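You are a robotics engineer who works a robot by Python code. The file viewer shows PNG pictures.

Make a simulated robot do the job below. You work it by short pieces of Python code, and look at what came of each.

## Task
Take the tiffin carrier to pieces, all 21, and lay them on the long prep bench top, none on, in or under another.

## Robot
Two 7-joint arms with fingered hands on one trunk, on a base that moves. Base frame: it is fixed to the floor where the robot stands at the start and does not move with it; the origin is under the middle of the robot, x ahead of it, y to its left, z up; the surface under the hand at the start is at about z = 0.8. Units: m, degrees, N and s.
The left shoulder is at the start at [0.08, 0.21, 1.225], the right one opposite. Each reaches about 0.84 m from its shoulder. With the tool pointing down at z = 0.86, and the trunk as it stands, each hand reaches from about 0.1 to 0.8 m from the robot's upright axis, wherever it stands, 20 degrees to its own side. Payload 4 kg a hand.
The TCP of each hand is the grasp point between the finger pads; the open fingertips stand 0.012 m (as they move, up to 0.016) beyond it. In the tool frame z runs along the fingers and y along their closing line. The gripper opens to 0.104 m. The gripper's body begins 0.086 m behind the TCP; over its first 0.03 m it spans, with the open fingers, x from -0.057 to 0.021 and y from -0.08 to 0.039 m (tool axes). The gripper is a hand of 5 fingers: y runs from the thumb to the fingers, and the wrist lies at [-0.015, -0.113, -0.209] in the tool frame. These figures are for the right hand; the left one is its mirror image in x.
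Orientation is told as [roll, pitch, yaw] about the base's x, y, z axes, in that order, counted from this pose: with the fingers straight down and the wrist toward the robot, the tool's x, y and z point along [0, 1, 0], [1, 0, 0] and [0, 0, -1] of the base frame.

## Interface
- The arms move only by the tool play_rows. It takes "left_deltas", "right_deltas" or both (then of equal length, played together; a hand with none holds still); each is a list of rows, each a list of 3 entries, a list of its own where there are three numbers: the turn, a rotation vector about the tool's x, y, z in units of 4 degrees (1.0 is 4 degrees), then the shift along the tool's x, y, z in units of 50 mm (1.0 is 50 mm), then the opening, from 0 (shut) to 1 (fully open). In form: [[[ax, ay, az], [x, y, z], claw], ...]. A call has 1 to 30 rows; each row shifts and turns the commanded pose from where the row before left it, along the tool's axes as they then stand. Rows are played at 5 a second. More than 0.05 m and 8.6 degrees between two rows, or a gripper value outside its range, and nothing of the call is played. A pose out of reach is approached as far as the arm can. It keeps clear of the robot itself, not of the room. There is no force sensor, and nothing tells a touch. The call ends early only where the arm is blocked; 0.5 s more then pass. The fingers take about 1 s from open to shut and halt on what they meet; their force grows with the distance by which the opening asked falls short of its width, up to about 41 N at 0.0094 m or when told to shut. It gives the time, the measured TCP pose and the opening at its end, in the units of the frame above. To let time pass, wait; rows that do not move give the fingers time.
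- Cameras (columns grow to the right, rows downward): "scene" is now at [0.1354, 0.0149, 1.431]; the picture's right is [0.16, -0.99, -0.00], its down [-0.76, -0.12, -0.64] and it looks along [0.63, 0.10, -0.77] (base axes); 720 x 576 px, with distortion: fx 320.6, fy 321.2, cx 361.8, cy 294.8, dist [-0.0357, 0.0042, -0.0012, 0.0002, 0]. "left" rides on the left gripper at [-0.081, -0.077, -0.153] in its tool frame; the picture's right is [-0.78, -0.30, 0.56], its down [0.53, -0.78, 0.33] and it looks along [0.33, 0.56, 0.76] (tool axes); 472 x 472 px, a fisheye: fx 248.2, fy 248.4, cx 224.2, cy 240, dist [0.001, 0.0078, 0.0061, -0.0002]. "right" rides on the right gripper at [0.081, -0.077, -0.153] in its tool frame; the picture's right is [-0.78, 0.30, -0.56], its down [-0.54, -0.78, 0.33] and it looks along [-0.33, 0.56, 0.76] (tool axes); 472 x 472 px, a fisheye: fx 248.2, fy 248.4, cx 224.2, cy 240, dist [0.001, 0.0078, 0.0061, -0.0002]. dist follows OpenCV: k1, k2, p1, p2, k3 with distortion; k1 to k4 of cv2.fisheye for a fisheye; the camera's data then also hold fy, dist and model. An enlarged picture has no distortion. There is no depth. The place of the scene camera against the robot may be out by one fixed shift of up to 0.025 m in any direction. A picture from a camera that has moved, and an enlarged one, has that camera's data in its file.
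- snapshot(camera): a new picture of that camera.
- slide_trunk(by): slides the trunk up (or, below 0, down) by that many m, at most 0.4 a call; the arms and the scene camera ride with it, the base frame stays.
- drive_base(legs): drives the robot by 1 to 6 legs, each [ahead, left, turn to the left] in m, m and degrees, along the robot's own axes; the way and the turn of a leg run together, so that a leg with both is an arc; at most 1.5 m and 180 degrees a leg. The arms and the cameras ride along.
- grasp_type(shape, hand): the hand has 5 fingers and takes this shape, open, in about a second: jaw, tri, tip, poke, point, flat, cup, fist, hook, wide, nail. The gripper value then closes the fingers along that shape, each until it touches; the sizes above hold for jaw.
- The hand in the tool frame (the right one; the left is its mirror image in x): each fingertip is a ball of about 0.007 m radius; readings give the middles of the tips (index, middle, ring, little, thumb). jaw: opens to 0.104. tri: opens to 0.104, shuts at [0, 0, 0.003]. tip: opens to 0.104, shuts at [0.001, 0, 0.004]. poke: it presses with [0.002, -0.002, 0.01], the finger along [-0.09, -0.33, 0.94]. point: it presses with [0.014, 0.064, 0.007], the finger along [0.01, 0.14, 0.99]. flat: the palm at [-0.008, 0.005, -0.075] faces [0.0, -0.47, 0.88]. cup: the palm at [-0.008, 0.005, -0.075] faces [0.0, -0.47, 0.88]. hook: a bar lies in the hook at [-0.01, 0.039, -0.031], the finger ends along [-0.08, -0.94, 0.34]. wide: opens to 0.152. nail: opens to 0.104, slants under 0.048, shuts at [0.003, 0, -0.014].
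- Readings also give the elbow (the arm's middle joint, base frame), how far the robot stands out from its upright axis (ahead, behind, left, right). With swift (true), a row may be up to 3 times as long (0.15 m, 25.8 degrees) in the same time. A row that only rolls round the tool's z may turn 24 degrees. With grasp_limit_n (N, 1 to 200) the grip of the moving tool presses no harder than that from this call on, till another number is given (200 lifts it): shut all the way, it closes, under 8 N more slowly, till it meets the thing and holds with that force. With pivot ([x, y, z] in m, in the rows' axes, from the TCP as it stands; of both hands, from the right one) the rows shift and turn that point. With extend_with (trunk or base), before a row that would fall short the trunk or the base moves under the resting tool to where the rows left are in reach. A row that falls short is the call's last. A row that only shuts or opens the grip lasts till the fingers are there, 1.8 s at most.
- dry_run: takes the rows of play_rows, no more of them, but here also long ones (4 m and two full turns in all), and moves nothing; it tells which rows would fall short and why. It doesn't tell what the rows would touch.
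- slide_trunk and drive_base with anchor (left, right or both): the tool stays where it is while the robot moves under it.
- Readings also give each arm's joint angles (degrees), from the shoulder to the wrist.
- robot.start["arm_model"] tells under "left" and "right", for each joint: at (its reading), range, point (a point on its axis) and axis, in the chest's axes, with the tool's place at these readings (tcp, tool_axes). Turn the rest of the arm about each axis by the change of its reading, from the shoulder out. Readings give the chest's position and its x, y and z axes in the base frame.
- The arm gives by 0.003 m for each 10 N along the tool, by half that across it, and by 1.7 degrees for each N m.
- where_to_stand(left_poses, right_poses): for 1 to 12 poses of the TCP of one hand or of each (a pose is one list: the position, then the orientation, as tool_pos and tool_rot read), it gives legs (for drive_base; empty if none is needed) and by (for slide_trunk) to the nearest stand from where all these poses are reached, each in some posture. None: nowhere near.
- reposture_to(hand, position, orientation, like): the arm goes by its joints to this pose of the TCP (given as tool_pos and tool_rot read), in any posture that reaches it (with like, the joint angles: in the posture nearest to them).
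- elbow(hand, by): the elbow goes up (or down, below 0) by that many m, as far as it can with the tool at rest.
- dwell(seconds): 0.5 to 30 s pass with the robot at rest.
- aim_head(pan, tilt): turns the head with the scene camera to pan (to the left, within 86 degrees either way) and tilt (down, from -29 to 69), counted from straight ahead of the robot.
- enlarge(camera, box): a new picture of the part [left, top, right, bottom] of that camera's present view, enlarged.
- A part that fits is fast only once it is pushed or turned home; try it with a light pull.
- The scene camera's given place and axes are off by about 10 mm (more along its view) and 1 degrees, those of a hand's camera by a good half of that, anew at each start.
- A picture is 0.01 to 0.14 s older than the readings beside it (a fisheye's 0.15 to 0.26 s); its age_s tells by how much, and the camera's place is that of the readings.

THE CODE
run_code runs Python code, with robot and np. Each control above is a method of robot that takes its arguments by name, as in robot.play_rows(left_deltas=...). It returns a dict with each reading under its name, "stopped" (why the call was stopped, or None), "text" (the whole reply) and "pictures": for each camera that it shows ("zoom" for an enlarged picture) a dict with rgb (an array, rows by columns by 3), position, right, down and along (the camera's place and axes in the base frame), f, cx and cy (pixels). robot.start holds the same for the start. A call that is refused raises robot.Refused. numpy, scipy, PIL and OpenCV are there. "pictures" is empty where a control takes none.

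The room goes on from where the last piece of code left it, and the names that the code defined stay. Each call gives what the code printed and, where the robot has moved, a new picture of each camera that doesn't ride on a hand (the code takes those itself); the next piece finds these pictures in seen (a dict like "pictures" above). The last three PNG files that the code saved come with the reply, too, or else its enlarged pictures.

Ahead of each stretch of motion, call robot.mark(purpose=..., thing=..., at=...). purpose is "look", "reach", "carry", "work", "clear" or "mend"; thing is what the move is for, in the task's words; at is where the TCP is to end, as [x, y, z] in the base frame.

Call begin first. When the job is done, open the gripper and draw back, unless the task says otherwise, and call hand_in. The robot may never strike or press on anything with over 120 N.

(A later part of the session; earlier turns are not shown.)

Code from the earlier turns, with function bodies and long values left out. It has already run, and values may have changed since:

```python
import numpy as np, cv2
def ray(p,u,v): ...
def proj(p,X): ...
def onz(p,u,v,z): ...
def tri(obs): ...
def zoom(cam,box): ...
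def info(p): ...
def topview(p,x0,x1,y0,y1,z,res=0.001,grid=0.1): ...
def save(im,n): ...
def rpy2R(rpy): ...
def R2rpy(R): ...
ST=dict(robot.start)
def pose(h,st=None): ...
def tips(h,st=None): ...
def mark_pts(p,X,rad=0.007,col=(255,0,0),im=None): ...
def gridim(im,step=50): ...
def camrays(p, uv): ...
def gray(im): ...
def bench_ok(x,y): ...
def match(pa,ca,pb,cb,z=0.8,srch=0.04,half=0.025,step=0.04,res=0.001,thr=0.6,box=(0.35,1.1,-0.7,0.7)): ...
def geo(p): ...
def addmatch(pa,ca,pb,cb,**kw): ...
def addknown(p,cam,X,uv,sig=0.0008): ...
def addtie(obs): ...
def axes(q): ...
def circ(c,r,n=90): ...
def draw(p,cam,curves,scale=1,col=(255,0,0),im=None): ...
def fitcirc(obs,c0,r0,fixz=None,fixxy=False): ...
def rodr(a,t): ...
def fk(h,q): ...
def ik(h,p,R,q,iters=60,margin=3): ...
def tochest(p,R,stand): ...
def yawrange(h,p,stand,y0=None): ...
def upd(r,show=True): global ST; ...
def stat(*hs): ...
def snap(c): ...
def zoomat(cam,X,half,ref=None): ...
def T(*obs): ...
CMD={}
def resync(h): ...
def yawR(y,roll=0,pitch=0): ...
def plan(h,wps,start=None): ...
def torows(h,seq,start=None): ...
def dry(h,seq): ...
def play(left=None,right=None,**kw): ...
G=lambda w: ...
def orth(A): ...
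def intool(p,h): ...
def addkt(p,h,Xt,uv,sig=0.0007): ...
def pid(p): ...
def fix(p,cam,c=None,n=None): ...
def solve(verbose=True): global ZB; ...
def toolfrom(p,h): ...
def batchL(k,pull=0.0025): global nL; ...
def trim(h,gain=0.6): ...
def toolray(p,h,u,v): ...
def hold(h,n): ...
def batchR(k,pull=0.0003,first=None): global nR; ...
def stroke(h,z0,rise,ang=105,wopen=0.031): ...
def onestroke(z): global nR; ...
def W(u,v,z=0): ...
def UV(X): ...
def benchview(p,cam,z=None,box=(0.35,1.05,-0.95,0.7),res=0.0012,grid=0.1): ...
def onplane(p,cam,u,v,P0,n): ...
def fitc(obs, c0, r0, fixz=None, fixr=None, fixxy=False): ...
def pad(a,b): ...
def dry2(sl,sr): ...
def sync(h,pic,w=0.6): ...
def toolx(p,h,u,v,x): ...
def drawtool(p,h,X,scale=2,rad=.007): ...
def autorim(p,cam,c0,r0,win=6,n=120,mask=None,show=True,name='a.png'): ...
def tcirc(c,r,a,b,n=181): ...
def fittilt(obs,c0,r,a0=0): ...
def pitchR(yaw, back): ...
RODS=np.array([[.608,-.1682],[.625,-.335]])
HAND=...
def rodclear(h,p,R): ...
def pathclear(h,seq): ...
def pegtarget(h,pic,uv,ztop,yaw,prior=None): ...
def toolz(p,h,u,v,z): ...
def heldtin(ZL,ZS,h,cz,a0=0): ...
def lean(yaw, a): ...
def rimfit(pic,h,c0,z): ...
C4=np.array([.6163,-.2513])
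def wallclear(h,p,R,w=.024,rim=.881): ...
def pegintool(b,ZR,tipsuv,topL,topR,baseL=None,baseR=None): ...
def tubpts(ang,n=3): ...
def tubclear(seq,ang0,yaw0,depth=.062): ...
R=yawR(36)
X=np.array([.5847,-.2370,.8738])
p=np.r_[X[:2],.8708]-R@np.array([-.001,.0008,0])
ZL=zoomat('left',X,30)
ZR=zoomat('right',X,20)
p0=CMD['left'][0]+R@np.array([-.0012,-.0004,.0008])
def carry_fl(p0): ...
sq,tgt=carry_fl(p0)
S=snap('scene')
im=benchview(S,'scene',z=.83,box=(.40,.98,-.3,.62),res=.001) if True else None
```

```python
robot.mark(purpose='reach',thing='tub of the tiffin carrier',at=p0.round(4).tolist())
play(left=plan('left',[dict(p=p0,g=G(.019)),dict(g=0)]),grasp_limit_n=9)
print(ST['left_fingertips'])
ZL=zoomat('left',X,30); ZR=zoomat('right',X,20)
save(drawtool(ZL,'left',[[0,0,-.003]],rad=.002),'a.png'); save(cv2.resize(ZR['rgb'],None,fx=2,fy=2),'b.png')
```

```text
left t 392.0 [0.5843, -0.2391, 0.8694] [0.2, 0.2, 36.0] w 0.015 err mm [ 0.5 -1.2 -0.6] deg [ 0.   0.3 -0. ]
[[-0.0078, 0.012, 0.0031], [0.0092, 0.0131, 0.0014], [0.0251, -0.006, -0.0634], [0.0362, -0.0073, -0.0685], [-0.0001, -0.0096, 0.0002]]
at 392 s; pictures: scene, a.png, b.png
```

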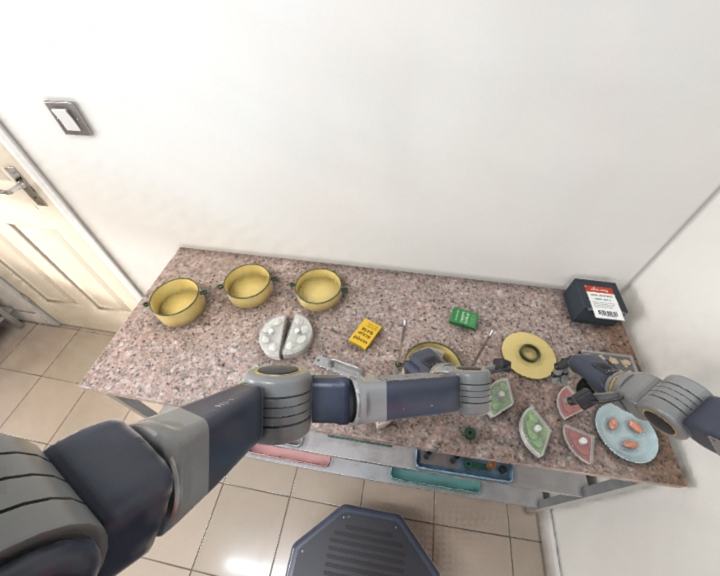

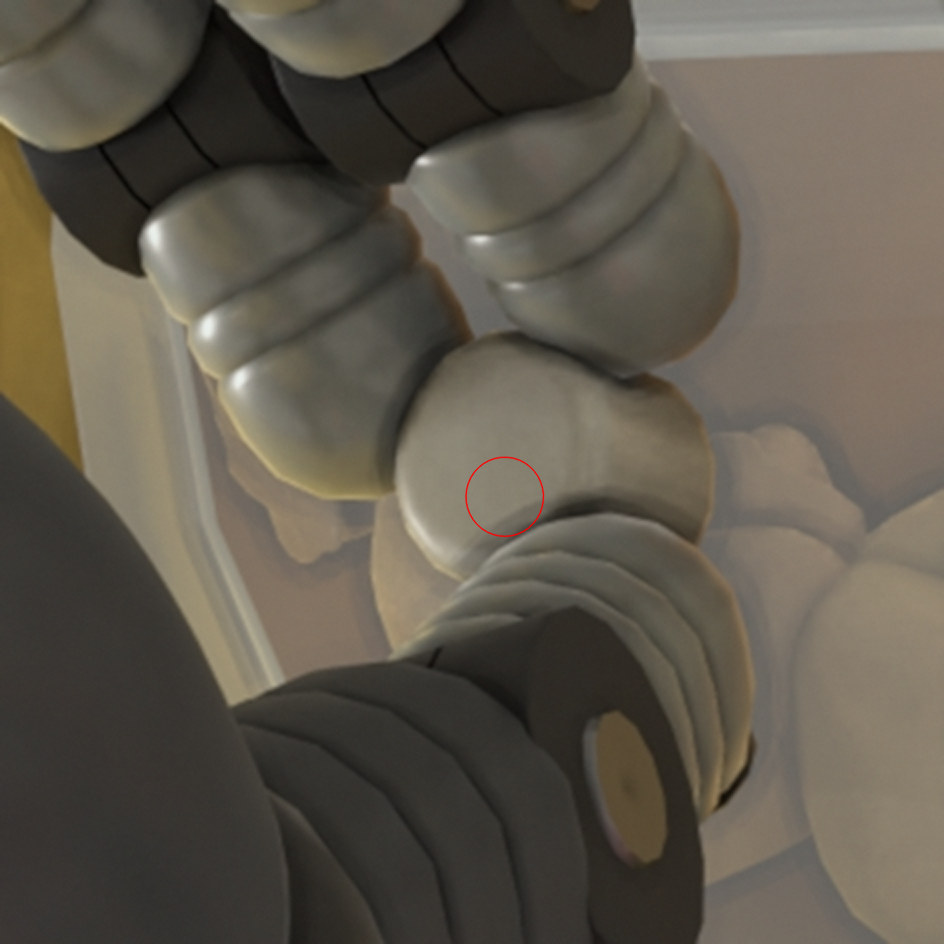

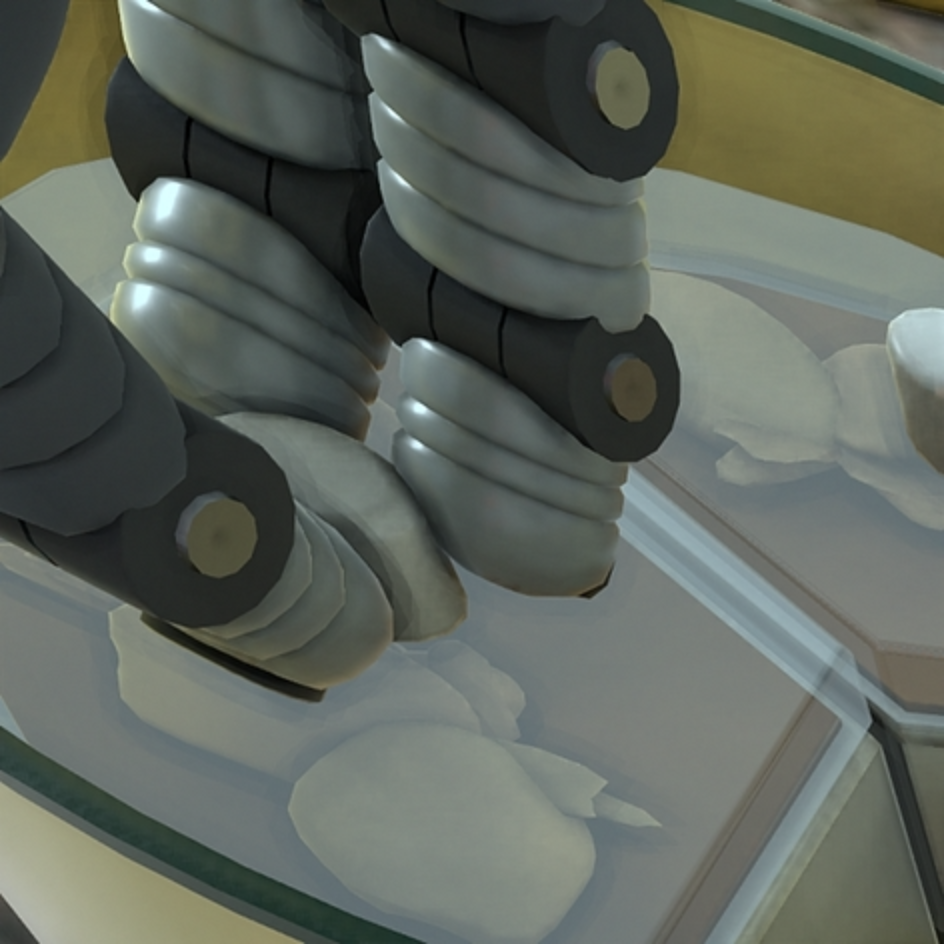

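```python
sq,tgt=carry_fl(CMD['left'][0].copy())
robot.mark(purpose='carry',thing='tub of the tiffin carrier',at=tgt.round(4).tolist())
play(left=sq)
print(ST['left_fingertips'])
ZL=zoomat('left',tgt,70); ZS=zoomat('scene',tgt,45)
save(cv2.resize(ZL['rgb'],None,fx=2,fy=2),'a.png'); save(ZS['rgb'],'b.png')
```

```text
left t 397.8 [0.6137, 0.297, 0.8633] [-0.1, -0.1, -25.1] w 0.0094 err mm [ 0.7 -1.5 -1.4] deg [-0.1 -0.  -0.1]
[[-0.0082, 0.0097, 0.0041], [0.0095, 0.011, 0.0031], [0.0245, -0.0036, -0.0651], [0.0369, -0.0051, -0.0701], [-0.0012, -0.0093, 0.0017]]
at 398 s; pictures: scene, a.png, b.png
```

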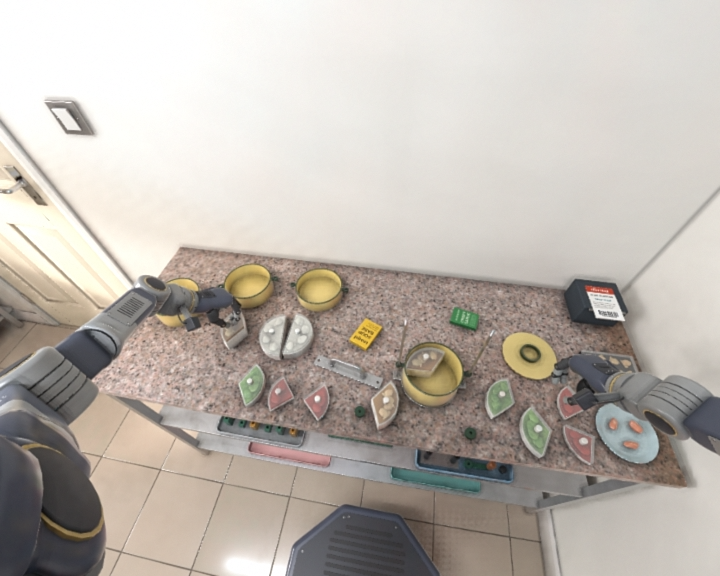

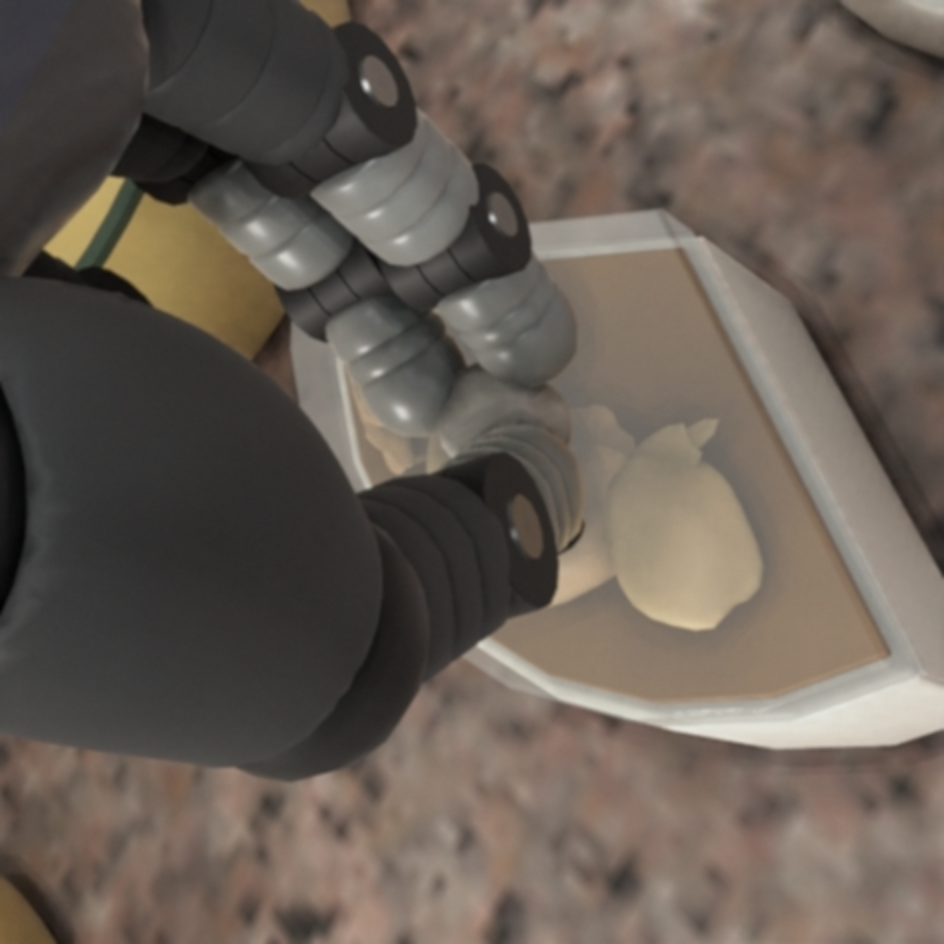

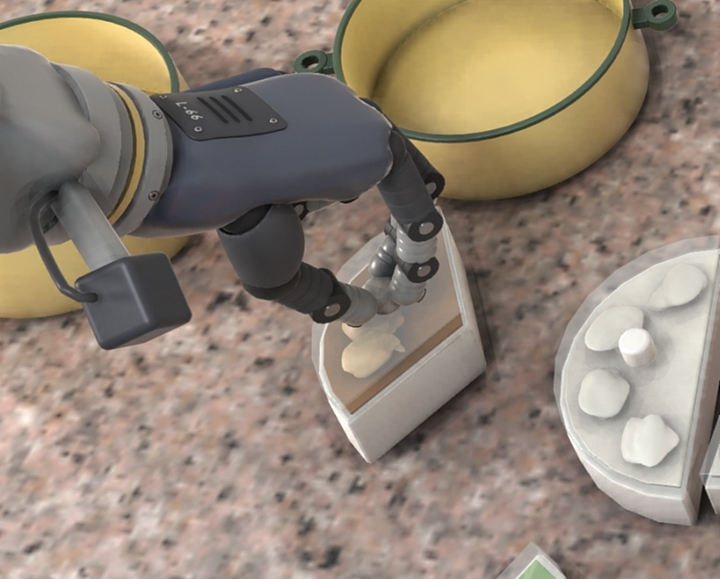

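```python
Pb=np.array([.6447,-.231,.8735])
ZS=zoomat('scene',np.r_[C4,.875],48); ZR=zoomat('right',np.r_[C4,.875]+[.01,.01,0],70)
circ=lambda c,r,z:np.c_[c[0]+r*np.cos(np.linspace(0,6.283,80)),c[1]+r*np.sin(np.linspace(0,6.283,80)),np.full(80,z)]
cur=[circ(C4,.0686,.880),circ(Pb,.0055,.8735)]+[np.array([[*r_,.80],[*r_,1.0585]]) for r_ in RODS]
save(draw(ZS,'scene',cur,scale=1.5),'a.png'); save(draw(ZR,'right',cur,scale=2),'b.png')
for k in HAND: print(k)
```

```text
((0.009, 0.02, 0.004), (0.009, 0.034, -0.01), 0.009)
((0.009, 0.034, -0.01), (0.009, 0.045, -0.034), 0.0095)
((0.009, 0.045, -0.034), (0.012, 0.025, -0.075), 0.011)
((-0.009, 0.02, 0.004), (-0.009, 0.034, -0.01), 0.009)
((-0.009, 0.034, -0.01), (-0.009, 0.045, -0.034), 0.0095)
((-0.009, 0.045, -0.034), (-0.009, 0.028, -0.075), 0.011)
((-0.027, -0.006, -0.056), (-0.028, 0.012, -0.035), 0.009)
((-0.028, 0.012, -0.035), (-0.029, 0.035, -0.04), 0.01)
((-0.029, 0.035, -0.04), (-0.029, 0.025, -0.078), 0.011)
((-0.037, -0.007, -0.062), (-0.043, 0.008, -0.045), 0.009)
((-0.043, 0.008, -0.045), (-0.046, 0.028, -0.05), 0.01)
((-0.046, 0.028, -0.05), (-0.046, 0.018, -0.083), 0.011)
((0, -0.021, 0.003), (0, -0.034, -0.018), 0.0095)
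((0, -0.034, -0.018), (0, -0.046, -0.046), 0.012)
((0, -0.046, -0.046), (-0.002, -0.046, -0.09), 0.019)
((0.008, 0.025, -0.078), (0.003, -0.035, -0.12), 0.016)
((-0.043, 0.02, -0.082), (-0.036, -0.035, -0.12), 0.016)
((-0.017, 0.025, -0.08), (-0.017, -0.04, -0.12), 0.018)
((-0.015, -0.052, -0.128), (-0.015, -0.075, -0.158), 0.04)
((-0.015, -0.09, -0.18), (-0.015, -0.113, -0.209), 0.05)
((0.02, -0.07, -0.15), (0.081, -0.085, -0.163), 0.012)
((0.083, -0.081, -0.158), (0.085, -0.083, -0.163), 0.024)
at 398 s; pictures: a.png, b.png
```

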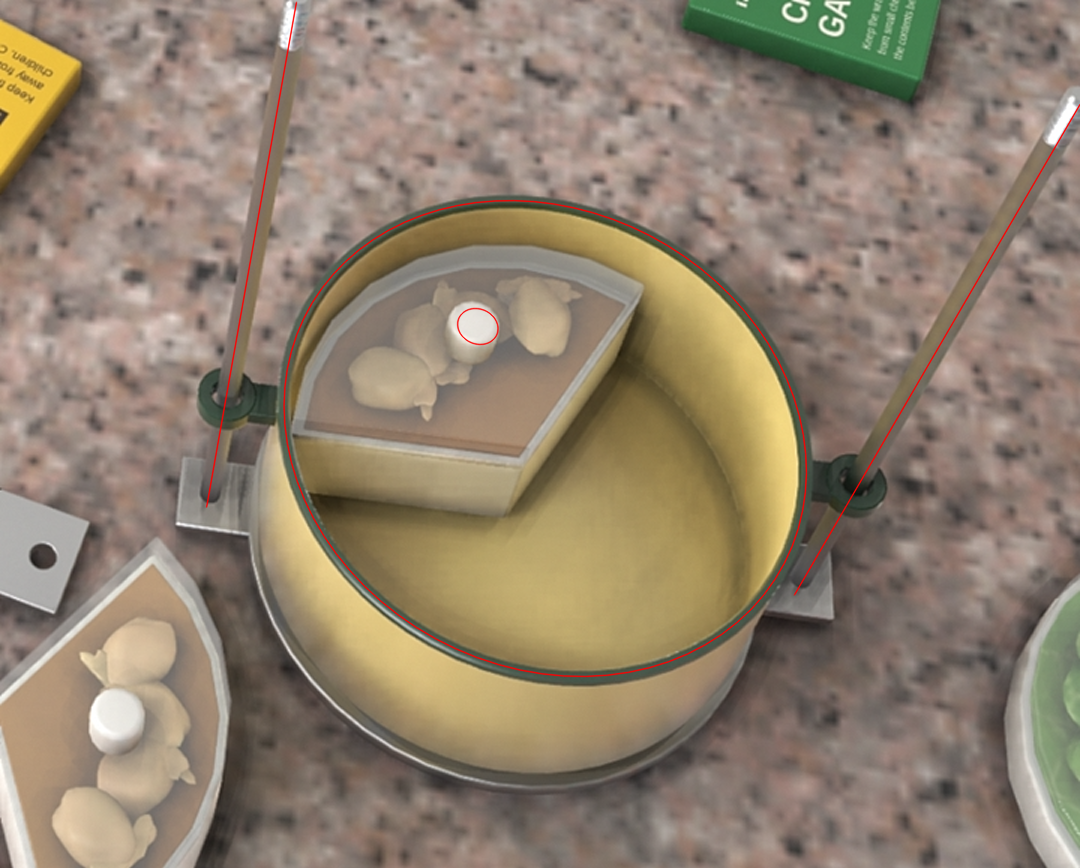

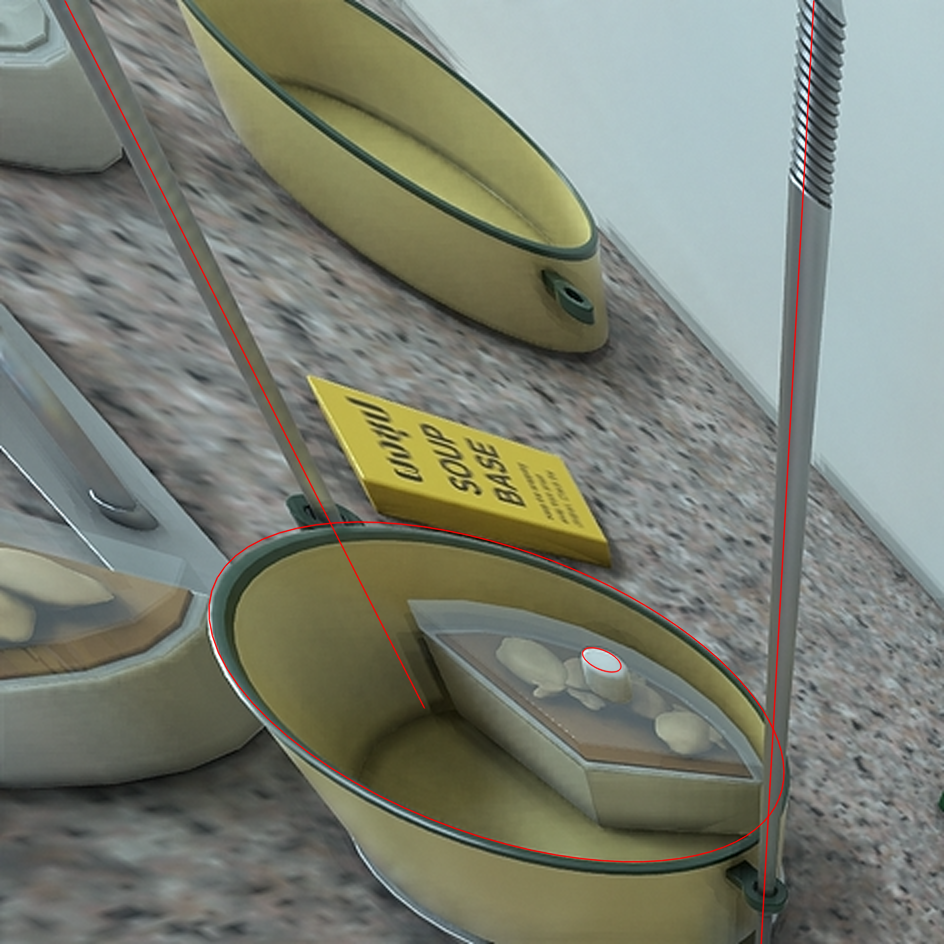

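```python
print(T((ZS,'scene',315.3,215.3),(ZR,'right',301,330.5)))
print(onz(fix(ZS,'scene'),315.3,215.3,.873),onz(fix(ZR,'right'),301,330.5,.873))
Pb=np.array([.6452,-.2303,.873])
for yaw in(0,5,8,10,12,15,18,22):
    for ln in (0,-3):
        Ry=lean(yaw,ln); o=[]
        for off in(.012,.004):
            p=np.r_[Pb[:2],.870]-Ry@np.array([-.001,off,0]); o.append(rodclear('left',p,Ry))
        print(yaw,ln,o)
```

```text
(array([ 0.6459, -0.2299,  0.8718]), [0.0003, 0.0003])
[ 0.6455 -0.2298  0.873 ] [ 0.6447 -0.2314  0.873 ]
0 0 [(0.0053, 16, 0), (0.0063, 16, 0)]
0 -3 [(0.011, 16, 0), (0.0123, 16, 0)]
5 0 [(0.0076, 16, 0), (0.0086, 16, 0)]
5 -3 [(0.0132, 16, 0), (0.0144, 16, 0)]
8 0 [(0.0086, 16, 0), (0.0096, 16, 0)]
8 -3 [(0.014, 16, 0), (0.0153, 16, 0)]
10 0 [(0.0092, 16, 0), (0.0102, 16, 0)]
10 -3 [(0.0147, 16, 0), (0.016, 16, 0)]
12 0 [(0.01, 16, 0), (0.011, 16, 0)]
12 -3 [(0.0151, 16, 0), (0.0164, 16, 0)]
15 0 [(0.0104, 16, 0), (0.0114, 16, 0)]
15 -3 [(0.0156, 16, 0), (0.0123, 21, 1)]
18 0 [(0.0111, 16, 0), (0.0088, 21, 1)]
18 -3 [(0.0151, 21, 1), (0.0071, 21, 1)]
22 0 [(0.0093, 21, 1), (0.0016, 21, 1)]
22 -3 [(0.0086, 21, 1), (0.0006, 21, 1)]
at 398 s; pictures: none, as the robot has not moved
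```

```python
R=yawR(12); hov=np.r_[Pb[:2],.897]-R@np.array([-.001,.012,0]); print(UV(hov))
s1=plan('left',[dict(g=G(.026),n=2),dict(dp=[0,0,.02],g=G(.03),v=.02)])
s2=plan('left',[dict(p=W(.61,.19,.925),yaw=-20,v=.048),dict(p=W(.51,-.12,.94),yaw=5,g=G(.034),v=.048),dict(p=W(.495,-.23,.94),yaw=12,v=.04),dict(p=W(.52,-.295,.935),v=.04),dict(p=W(.58,-.303,.92),v=.032),dict(p=hov,v=.018),dict(n=1)],start=s1[-1])
pc=[rodclear('left',p,R_) for p,R_,g in s2]; print(pc,len(s1+s2))
d=dry('left',s1+s2)
if min(c[0] for c in pc)>.008 and 'every row' in d['text']:
    robot.mark(purpose='clear',thing='tub of the tiffin carrier',at=s1[-1][0].round(4).tolist())
    play(left=s1)
    robot.mark(purpose='reach',thing='last tub of the tiffin carrier',at=hov.round(4).tolist())
    play(left=s2)
    print(ST['left_fingertips'])
    ZL=zoomat('left',Pb,50); ZR=zoomat('right',Pb+[0,0,.012],30); ZS=zoomat('scene',np.r_[C4,.93],70)
    save(drawtool(ZL,'left',[[0,0,0]],rad=.002),'a.png'); save(cv2.resize(ZR['rgb'],None,fx=2,fy=2),'b.png'); save(ZS['rgb'],'c.png')
```

```text
[ 0.6066 -0.2946  0.897 ]
[(0.3865, 21, 0), (0.3634, 21, 0), (0.3173, 21, 0), (0.2733, 21, 0), (0.2323, 21, 0), (0.1957, 21, 0), (0.1661, 21, 0), (0.1285, 2, 0), (0.091, 2, 0), (0.061, 2, 0), (0.0381, 2, 0), (0.034, 2, 0), (0.0282, 5, 0), (0.0348, 11, 0), (0.0127, 11, 0), (0.0117, 16, 0), (0.0111, 16, 0), (0.0106, 16, 0), (0.01, 16, 0), (0.01, 16, 0)] 23
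every row is in reach
left fingertips at the last pose, as now bent (base frame): [[0.644, -0.239, 0.893], [0.643, -0.221, 0.894], [0.624, -0.209, 0.962], [0.62, -0.197, 0.966], [0.624, -0.236, 0.895]]
left t 399.7 [0.6133, 0.2978, 0.8835] [-0.1, -0.1, -25.1] w 0.0315 err mm [ 0.3 -0.7 -1.2] deg [-0.1 -0.  -0.1]
left t 404.5 [0.6329, -0.2333, 0.896] [0.0, 0.2, 12.0] w 0.0354 err mm [-0.4 -1.5 -1. ] deg [-0.   0.2  0. ]
[[-0.0084, 0.0228, 0.0046], [0.0091, 0.0243, 0.0035], [0.0251, -0.0065, -0.0552], [0.0362, -0.0083, -0.0613], [-0.0006, -0.0253, 0.0017]]
at 404 s; pictures: scene, a.png, b.png, c.png
```

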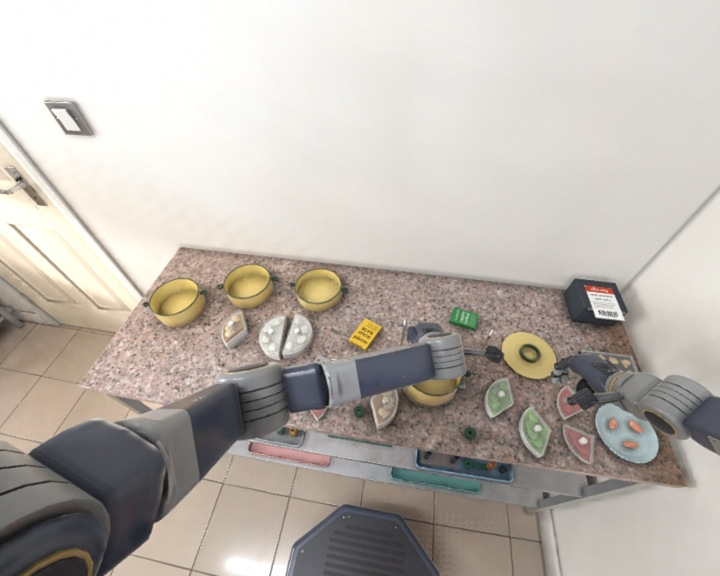

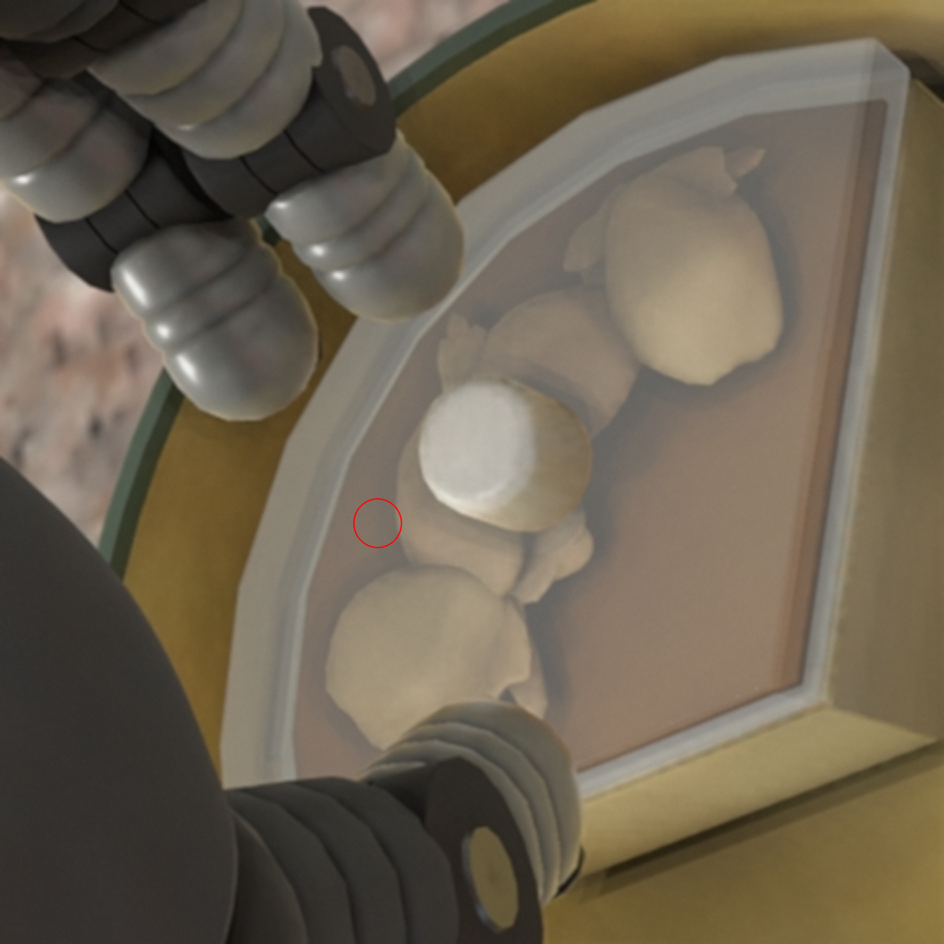

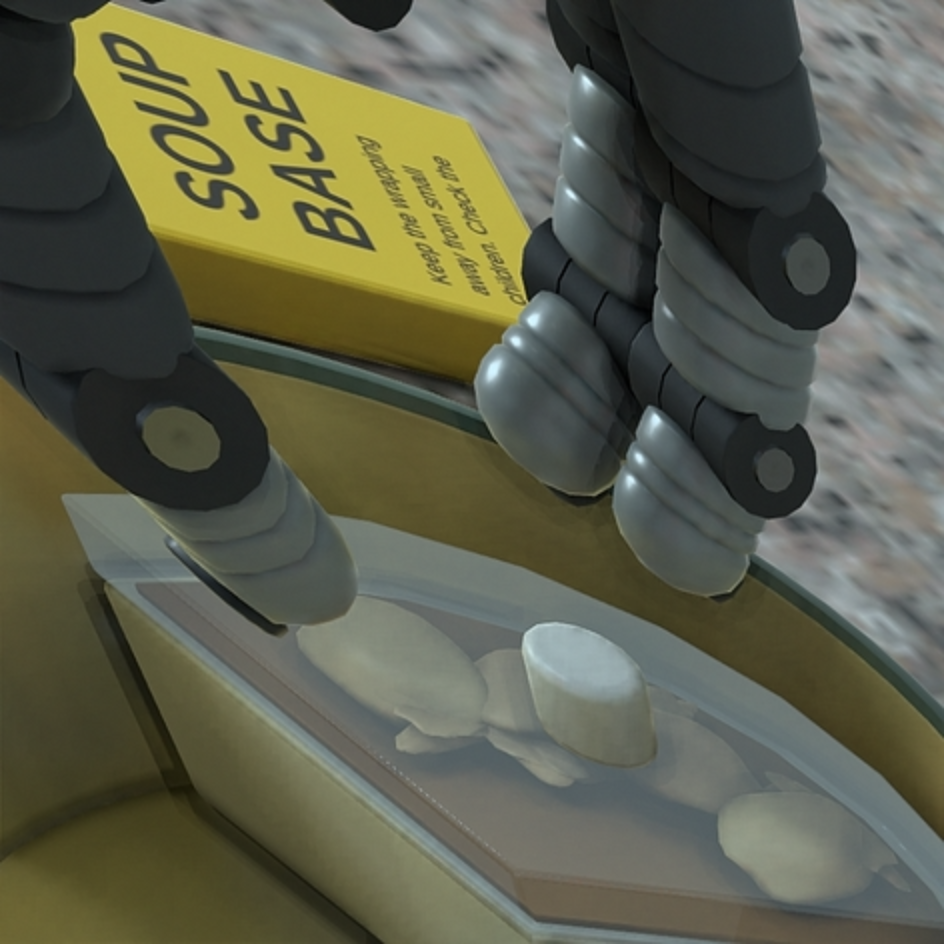

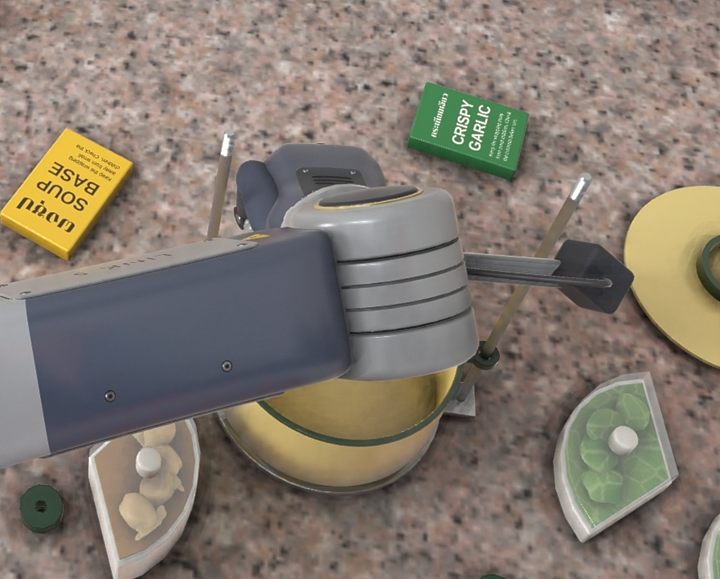

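```python
pp,RR=toolfrom(ZL,'left'); print(pp)
print('peg',T((ZL,'left',237,221),(ZR,'right',292,331)))
for z in(.872,.873): 
    X=onz(fix(ZL,'left'),237,221,z); print(z,X,RR.T@(X-pp))
P,_=T((ZL,'left',176,37.5),(ZR,'right',387,235)); print('pin',RR.T@(P-pp),_)
for x in(-.015,-.016,-.017): print(toolx(ZL,'left',176,37.5,x), 'edge',toolx(ZL,'left',162,3,x), toolx(ZL,'left',196,62,x))
# inner rim edge points
for uv in[(295,0),(250,22),(200,56),(89,200),(72,250),(60,290)]:
    X=onz(fix(ZL,'left'),*uv,.8795); print(uv,RR.T@(X-pp),np.linalg.norm(X[:2]-C4))
```

```text
[ 0.6327 -0.2336  0.8964]
peg (array([ 0.6459, -0.23  ,  0.8701]), [0.0004, 0.0004])
0.872 [ 0.6456 -0.2311  0.872 ] [-0.0003  0.0133  0.0243]
0.873 [ 0.6452 -0.2316  0.873 ] [-0.0007  0.0128  0.0233]
pin [-0.0179  0.0303 -0.0127] [0.0002, 0.0002]
[-0.015   0.0355 -0.0058] edge [-0.015   0.0434 -0.0061] [-0.015   0.0318 -0.0013]
[-0.016   0.0338 -0.0081] edge [-0.016   0.0416 -0.0084] [-0.016   0.0302 -0.0037]
[-0.017   0.0321 -0.0104] edge [-0.017   0.0398 -0.0108] [-0.017   0.0285 -0.0061]
(295, 0) [-0.0314  0.0431  0.0167] 0.06509234062475606
(250, 22) [-0.0213  0.0447  0.0167] 0.0646971583466153
(200, 56) [-0.0088  0.0446  0.0167] 0.06439271229094458
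(89, 200) [0.0254 0.0305 0.0168] 0.0636907103482167
(72, 250) [0.0325 0.0228 0.0169] 0.06294679327078026
(60, 290) [0.0378 0.0166 0.0169] 0.06316843595667938
at 404 s; pictures: none, as the robot has not moved
```

```python
sync('left',ZL); b=CMD['left'][0].copy(); R=yawR(12); ex,ey=R[:,0],R[:,1]
q=lambda y,z: np.r_[(b+ex*.0005+ey*y)[:2],z]
robot.mark(purpose='reach',thing='last tub of the tiffin carrier',at=q(-.002,.8705).round(4).tolist())
play(left=plan('left',[dict(p=q(.0015,.886),yaw=12),dict(p=q(.0015,.8785)),dict(p=q(0,.874)),dict(p=q(-.002,.8707)),dict(n=1)]))
print(ST['left_fingertips'])
ZL=zoomat('left',Pb+.008*ey,45); ZR=zoomat('right',Pb+[0,0,.004],24); print(toolfrom(ZL,'left')[0])
save(drawtool(ZL,'left',[[0,0,0]],rad=.002),'a.png'); save(cv2.resize(ZR['rgb'],None,fx=2,fy=2),'b.png')
```

```text
left t 405.8 [0.6316, -0.2331, 0.8697] [0.0, 0.1, 12.0] w 0.0328 err mm [ 1.   0.4 -1. ] deg [-0.   0.1  0. ]
[[-0.0084, 0.0228, 0.0046], [0.0089, 0.0243, 0.0037], [0.0251, -0.0065, -0.0552], [0.0362, -0.0083, -0.0613], [0.0003, -0.0252, 0.0029]]
[ 0.63   -0.2333  0.8704]
at 406 s; pictures: scene, a.png, b.png
```

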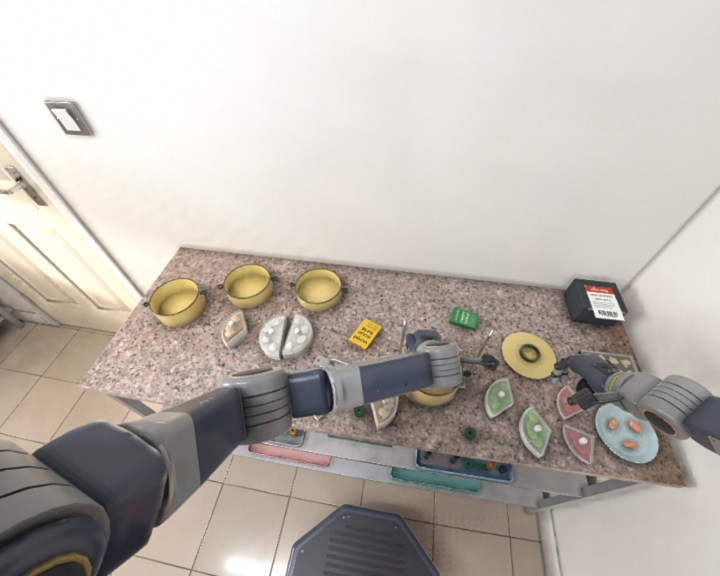

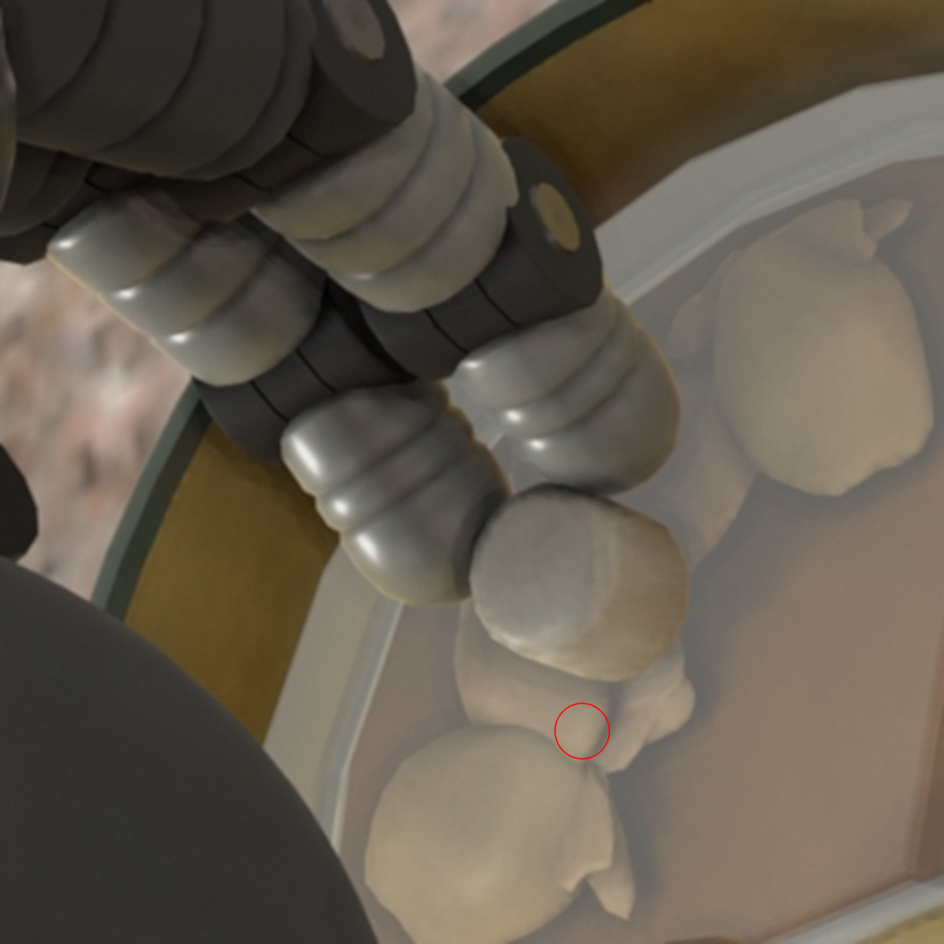

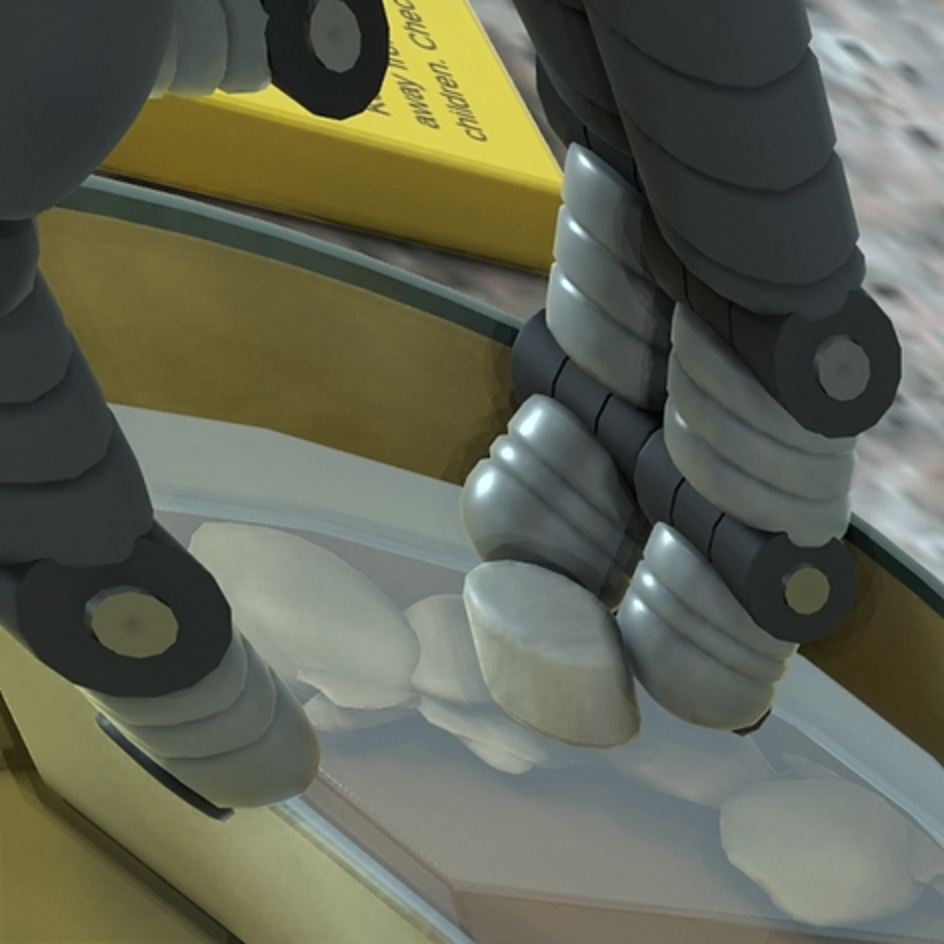

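```python
print([toolz(ZL,'left',273,284,z) for z in(-.002,-.003)])
c=CMD['left'][0].copy()
robot.mark(purpose='reach',thing='last tub of the tiffin carrier',at=(c+.0075*ey).round(4).tolist())
play(left=plan('left',[dict(p=c+.002*ey,g=G(.027)),dict(p=c+.005*ey,g=G(.020)),dict(p=c+.0075*ey+[0,0,-.0005],g=G(.0145)),dict(g=0)]),grasp_limit_n=9)
print(ST['left_fingertips'])
ZL=zoomat('left',Pb,40); ZR=zoomat('right',Pb+[0,0,.004],24); print(toolfrom(ZL,'left')[0])
save(drawtool(ZL,'left',[[0,0,-.003]],rad=.002),'a.png'); save(cv2.resize(ZR['rgb'],None,fx=2,fy=2),'b.png')
```

```text
[array([-0.0026,  0.0119, -0.002 ]), array([-0.0031,  0.0114, -0.003 ])]
left t 407.6 [0.6376, -0.2308, 0.8701] [0.0, 0.1, 12.0] w 0.0176 err mm [-0.3  1.2 -0.1] deg [-0.   0.1  0. ]
[[-0.0078, 0.0144, 0.0035], [0.0086, 0.0129, 0.0021], [0.0247, -0.0054, -0.0647], [0.0367, -0.0061, -0.0697], [-0.0006, -0.0082, 0.0008]]
[ 0.6384 -0.2321  0.8713]
at 408 s; pictures: scene, a.png, b.png
```

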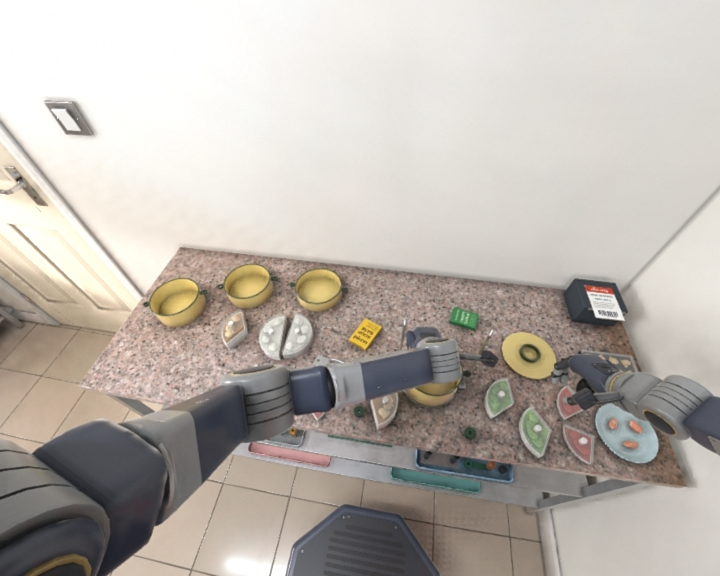

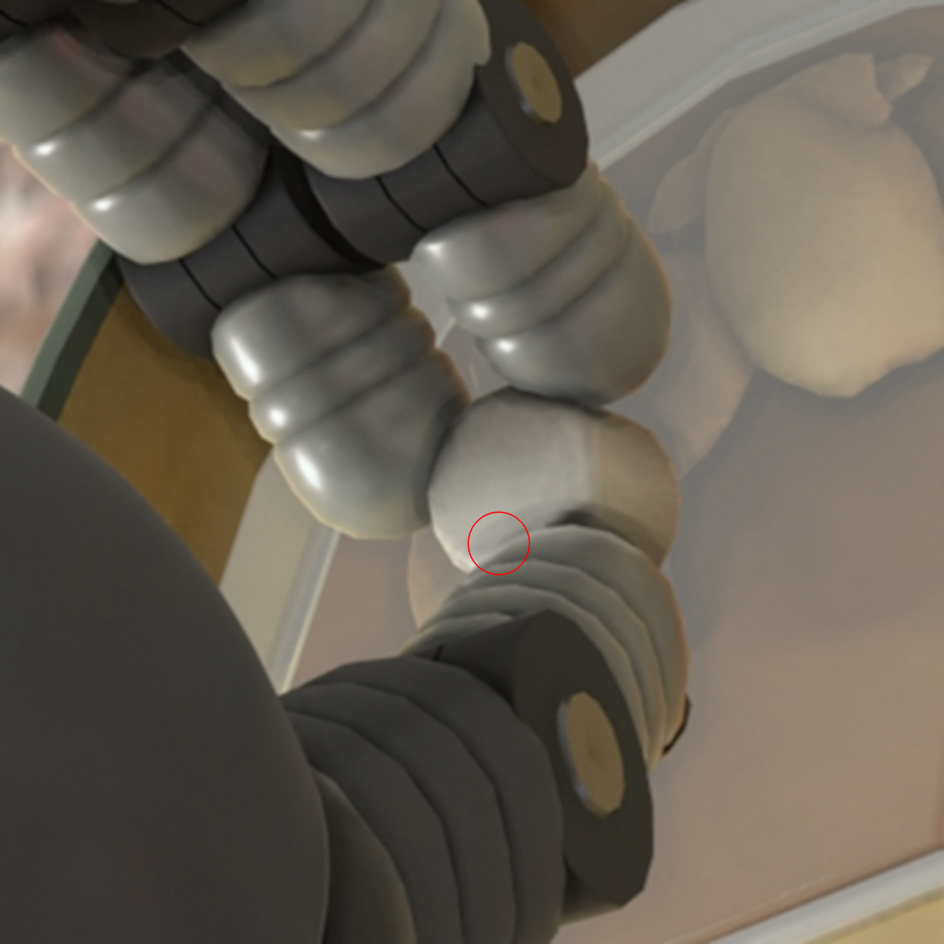

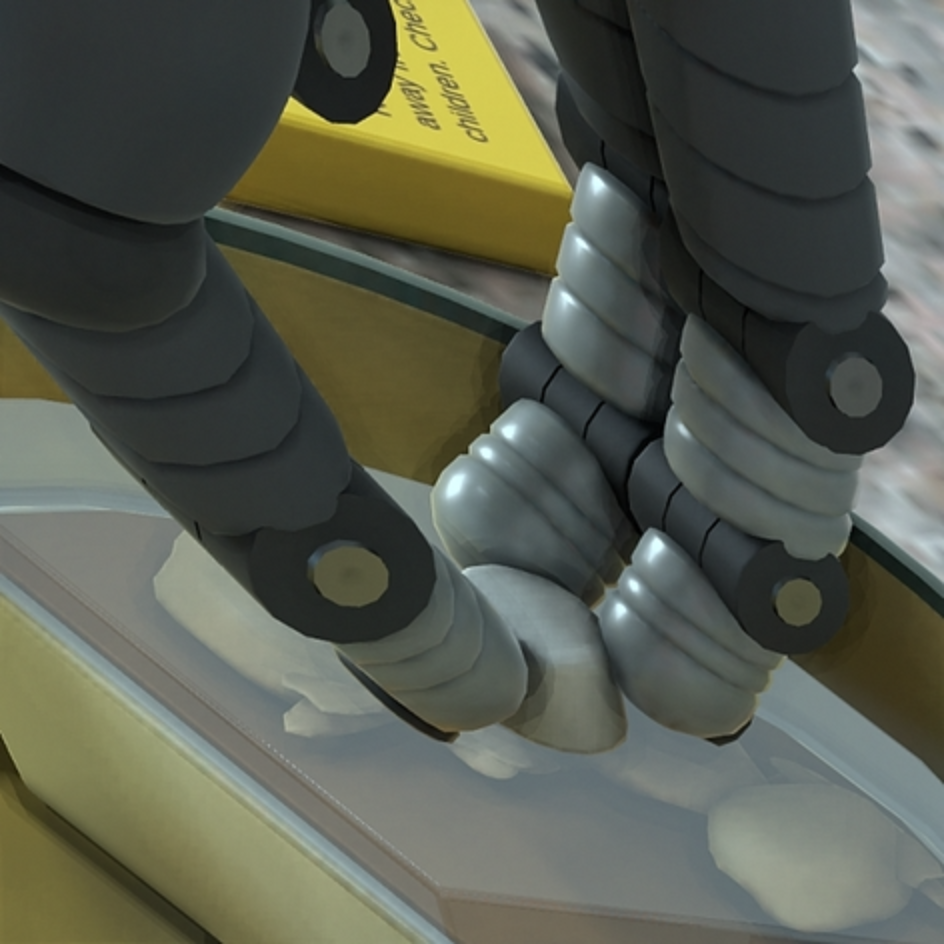

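```python
p0=CMD['left'][0].copy(); tgt=W(.50,.24,.8645)
w=[dict(dp=-.002*ey+[0,0,.009],n=1),dict(p=np.r_[(p0-.006*ey)[:2],.962],v=.03),
   dict(p=W(.565,-.308,.972),v=.05),dict(p=W(.52,-.30,.972),v=.048),dict(p=W(.49,-.265,.972),v=.048),dict(p=W(.485,-.17,.968),yaw=16,v=.049),
   dict(p=W(.50,.21,.942),yaw=38,v=.049),dict(p=W(.50,.24,.908),yaw=40,v=.049),dict(p=tgt+[0,0,.012],v=.035),dict(p=tgt+[0,0,.003],n=1),dict(p=tgt,n=1)]
sq=plan('left',w); pc=pathclear('left',sq); tc=tubclear(sq,37,12); print(len(sq),pc,tc)
d=dry('left',sq)
if pc[0]>.008 and min(t[0] for t in tc)>10 and 'every row' in d['text']:
    robot.mark(purpose='carry',thing='last tub of the tiffin carrier',at=tgt.round(4).tolist())
    play(left=sq); print(ST['left_fingertips'])
    ZL=zoomat('left',tgt,70); ZS=zoomat('scene',tgt,55)
    save(cv2.resize(ZL['rgb'],None,fx=2,fy=2),'a.png'); save(ZS['rgb'],'b.png')
```

```text
21 (0.0109, 16, 0, 3) [(18, -64, 5), (18, -36, 5), (19, -9, 4), (19, 19, 4), (37, 29, 'over'), (60, 29, 'over'), (72, 29, 'over'), (63, 27, 16), (70, 25, 50), (89, 22, 90), (124, 18, 134), (167, 15, 180), (213, 12, 228), (260, 9, 276), (308, 5, 324), (357, 2, 373), (406, -1, 422), (437, -35, 454), (437, -66, 454), (437, -75, 454), (437, -79, 454)]
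every row is in reach
left fingertips at the last pose, as now bent (base frame): [[0.49, 0.293, 0.861], [0.478, 0.305, 0.861], [0.455, 0.307, 0.928], [0.446, 0.315, 0.933], [0.469, 0.284, 0.863]]
left t 412.7 [0.4744, 0.2907, 0.8638] [-0.3, 0.1, 39.9] w 0.0 err mm [ 1.2  1.4 -0.7] deg [-0.3 -0.1 -0.1]
[[-0.0083, 0.0051, 0.0039], [0.0093, 0.0031, 0.0044], [0.0245, -0.0051, -0.0655], [0.037, -0.0054, -0.0697], [-0.0005, -0.0006, 0.0016]]
at 413 s; pictures: scene, a.png, b.png
```

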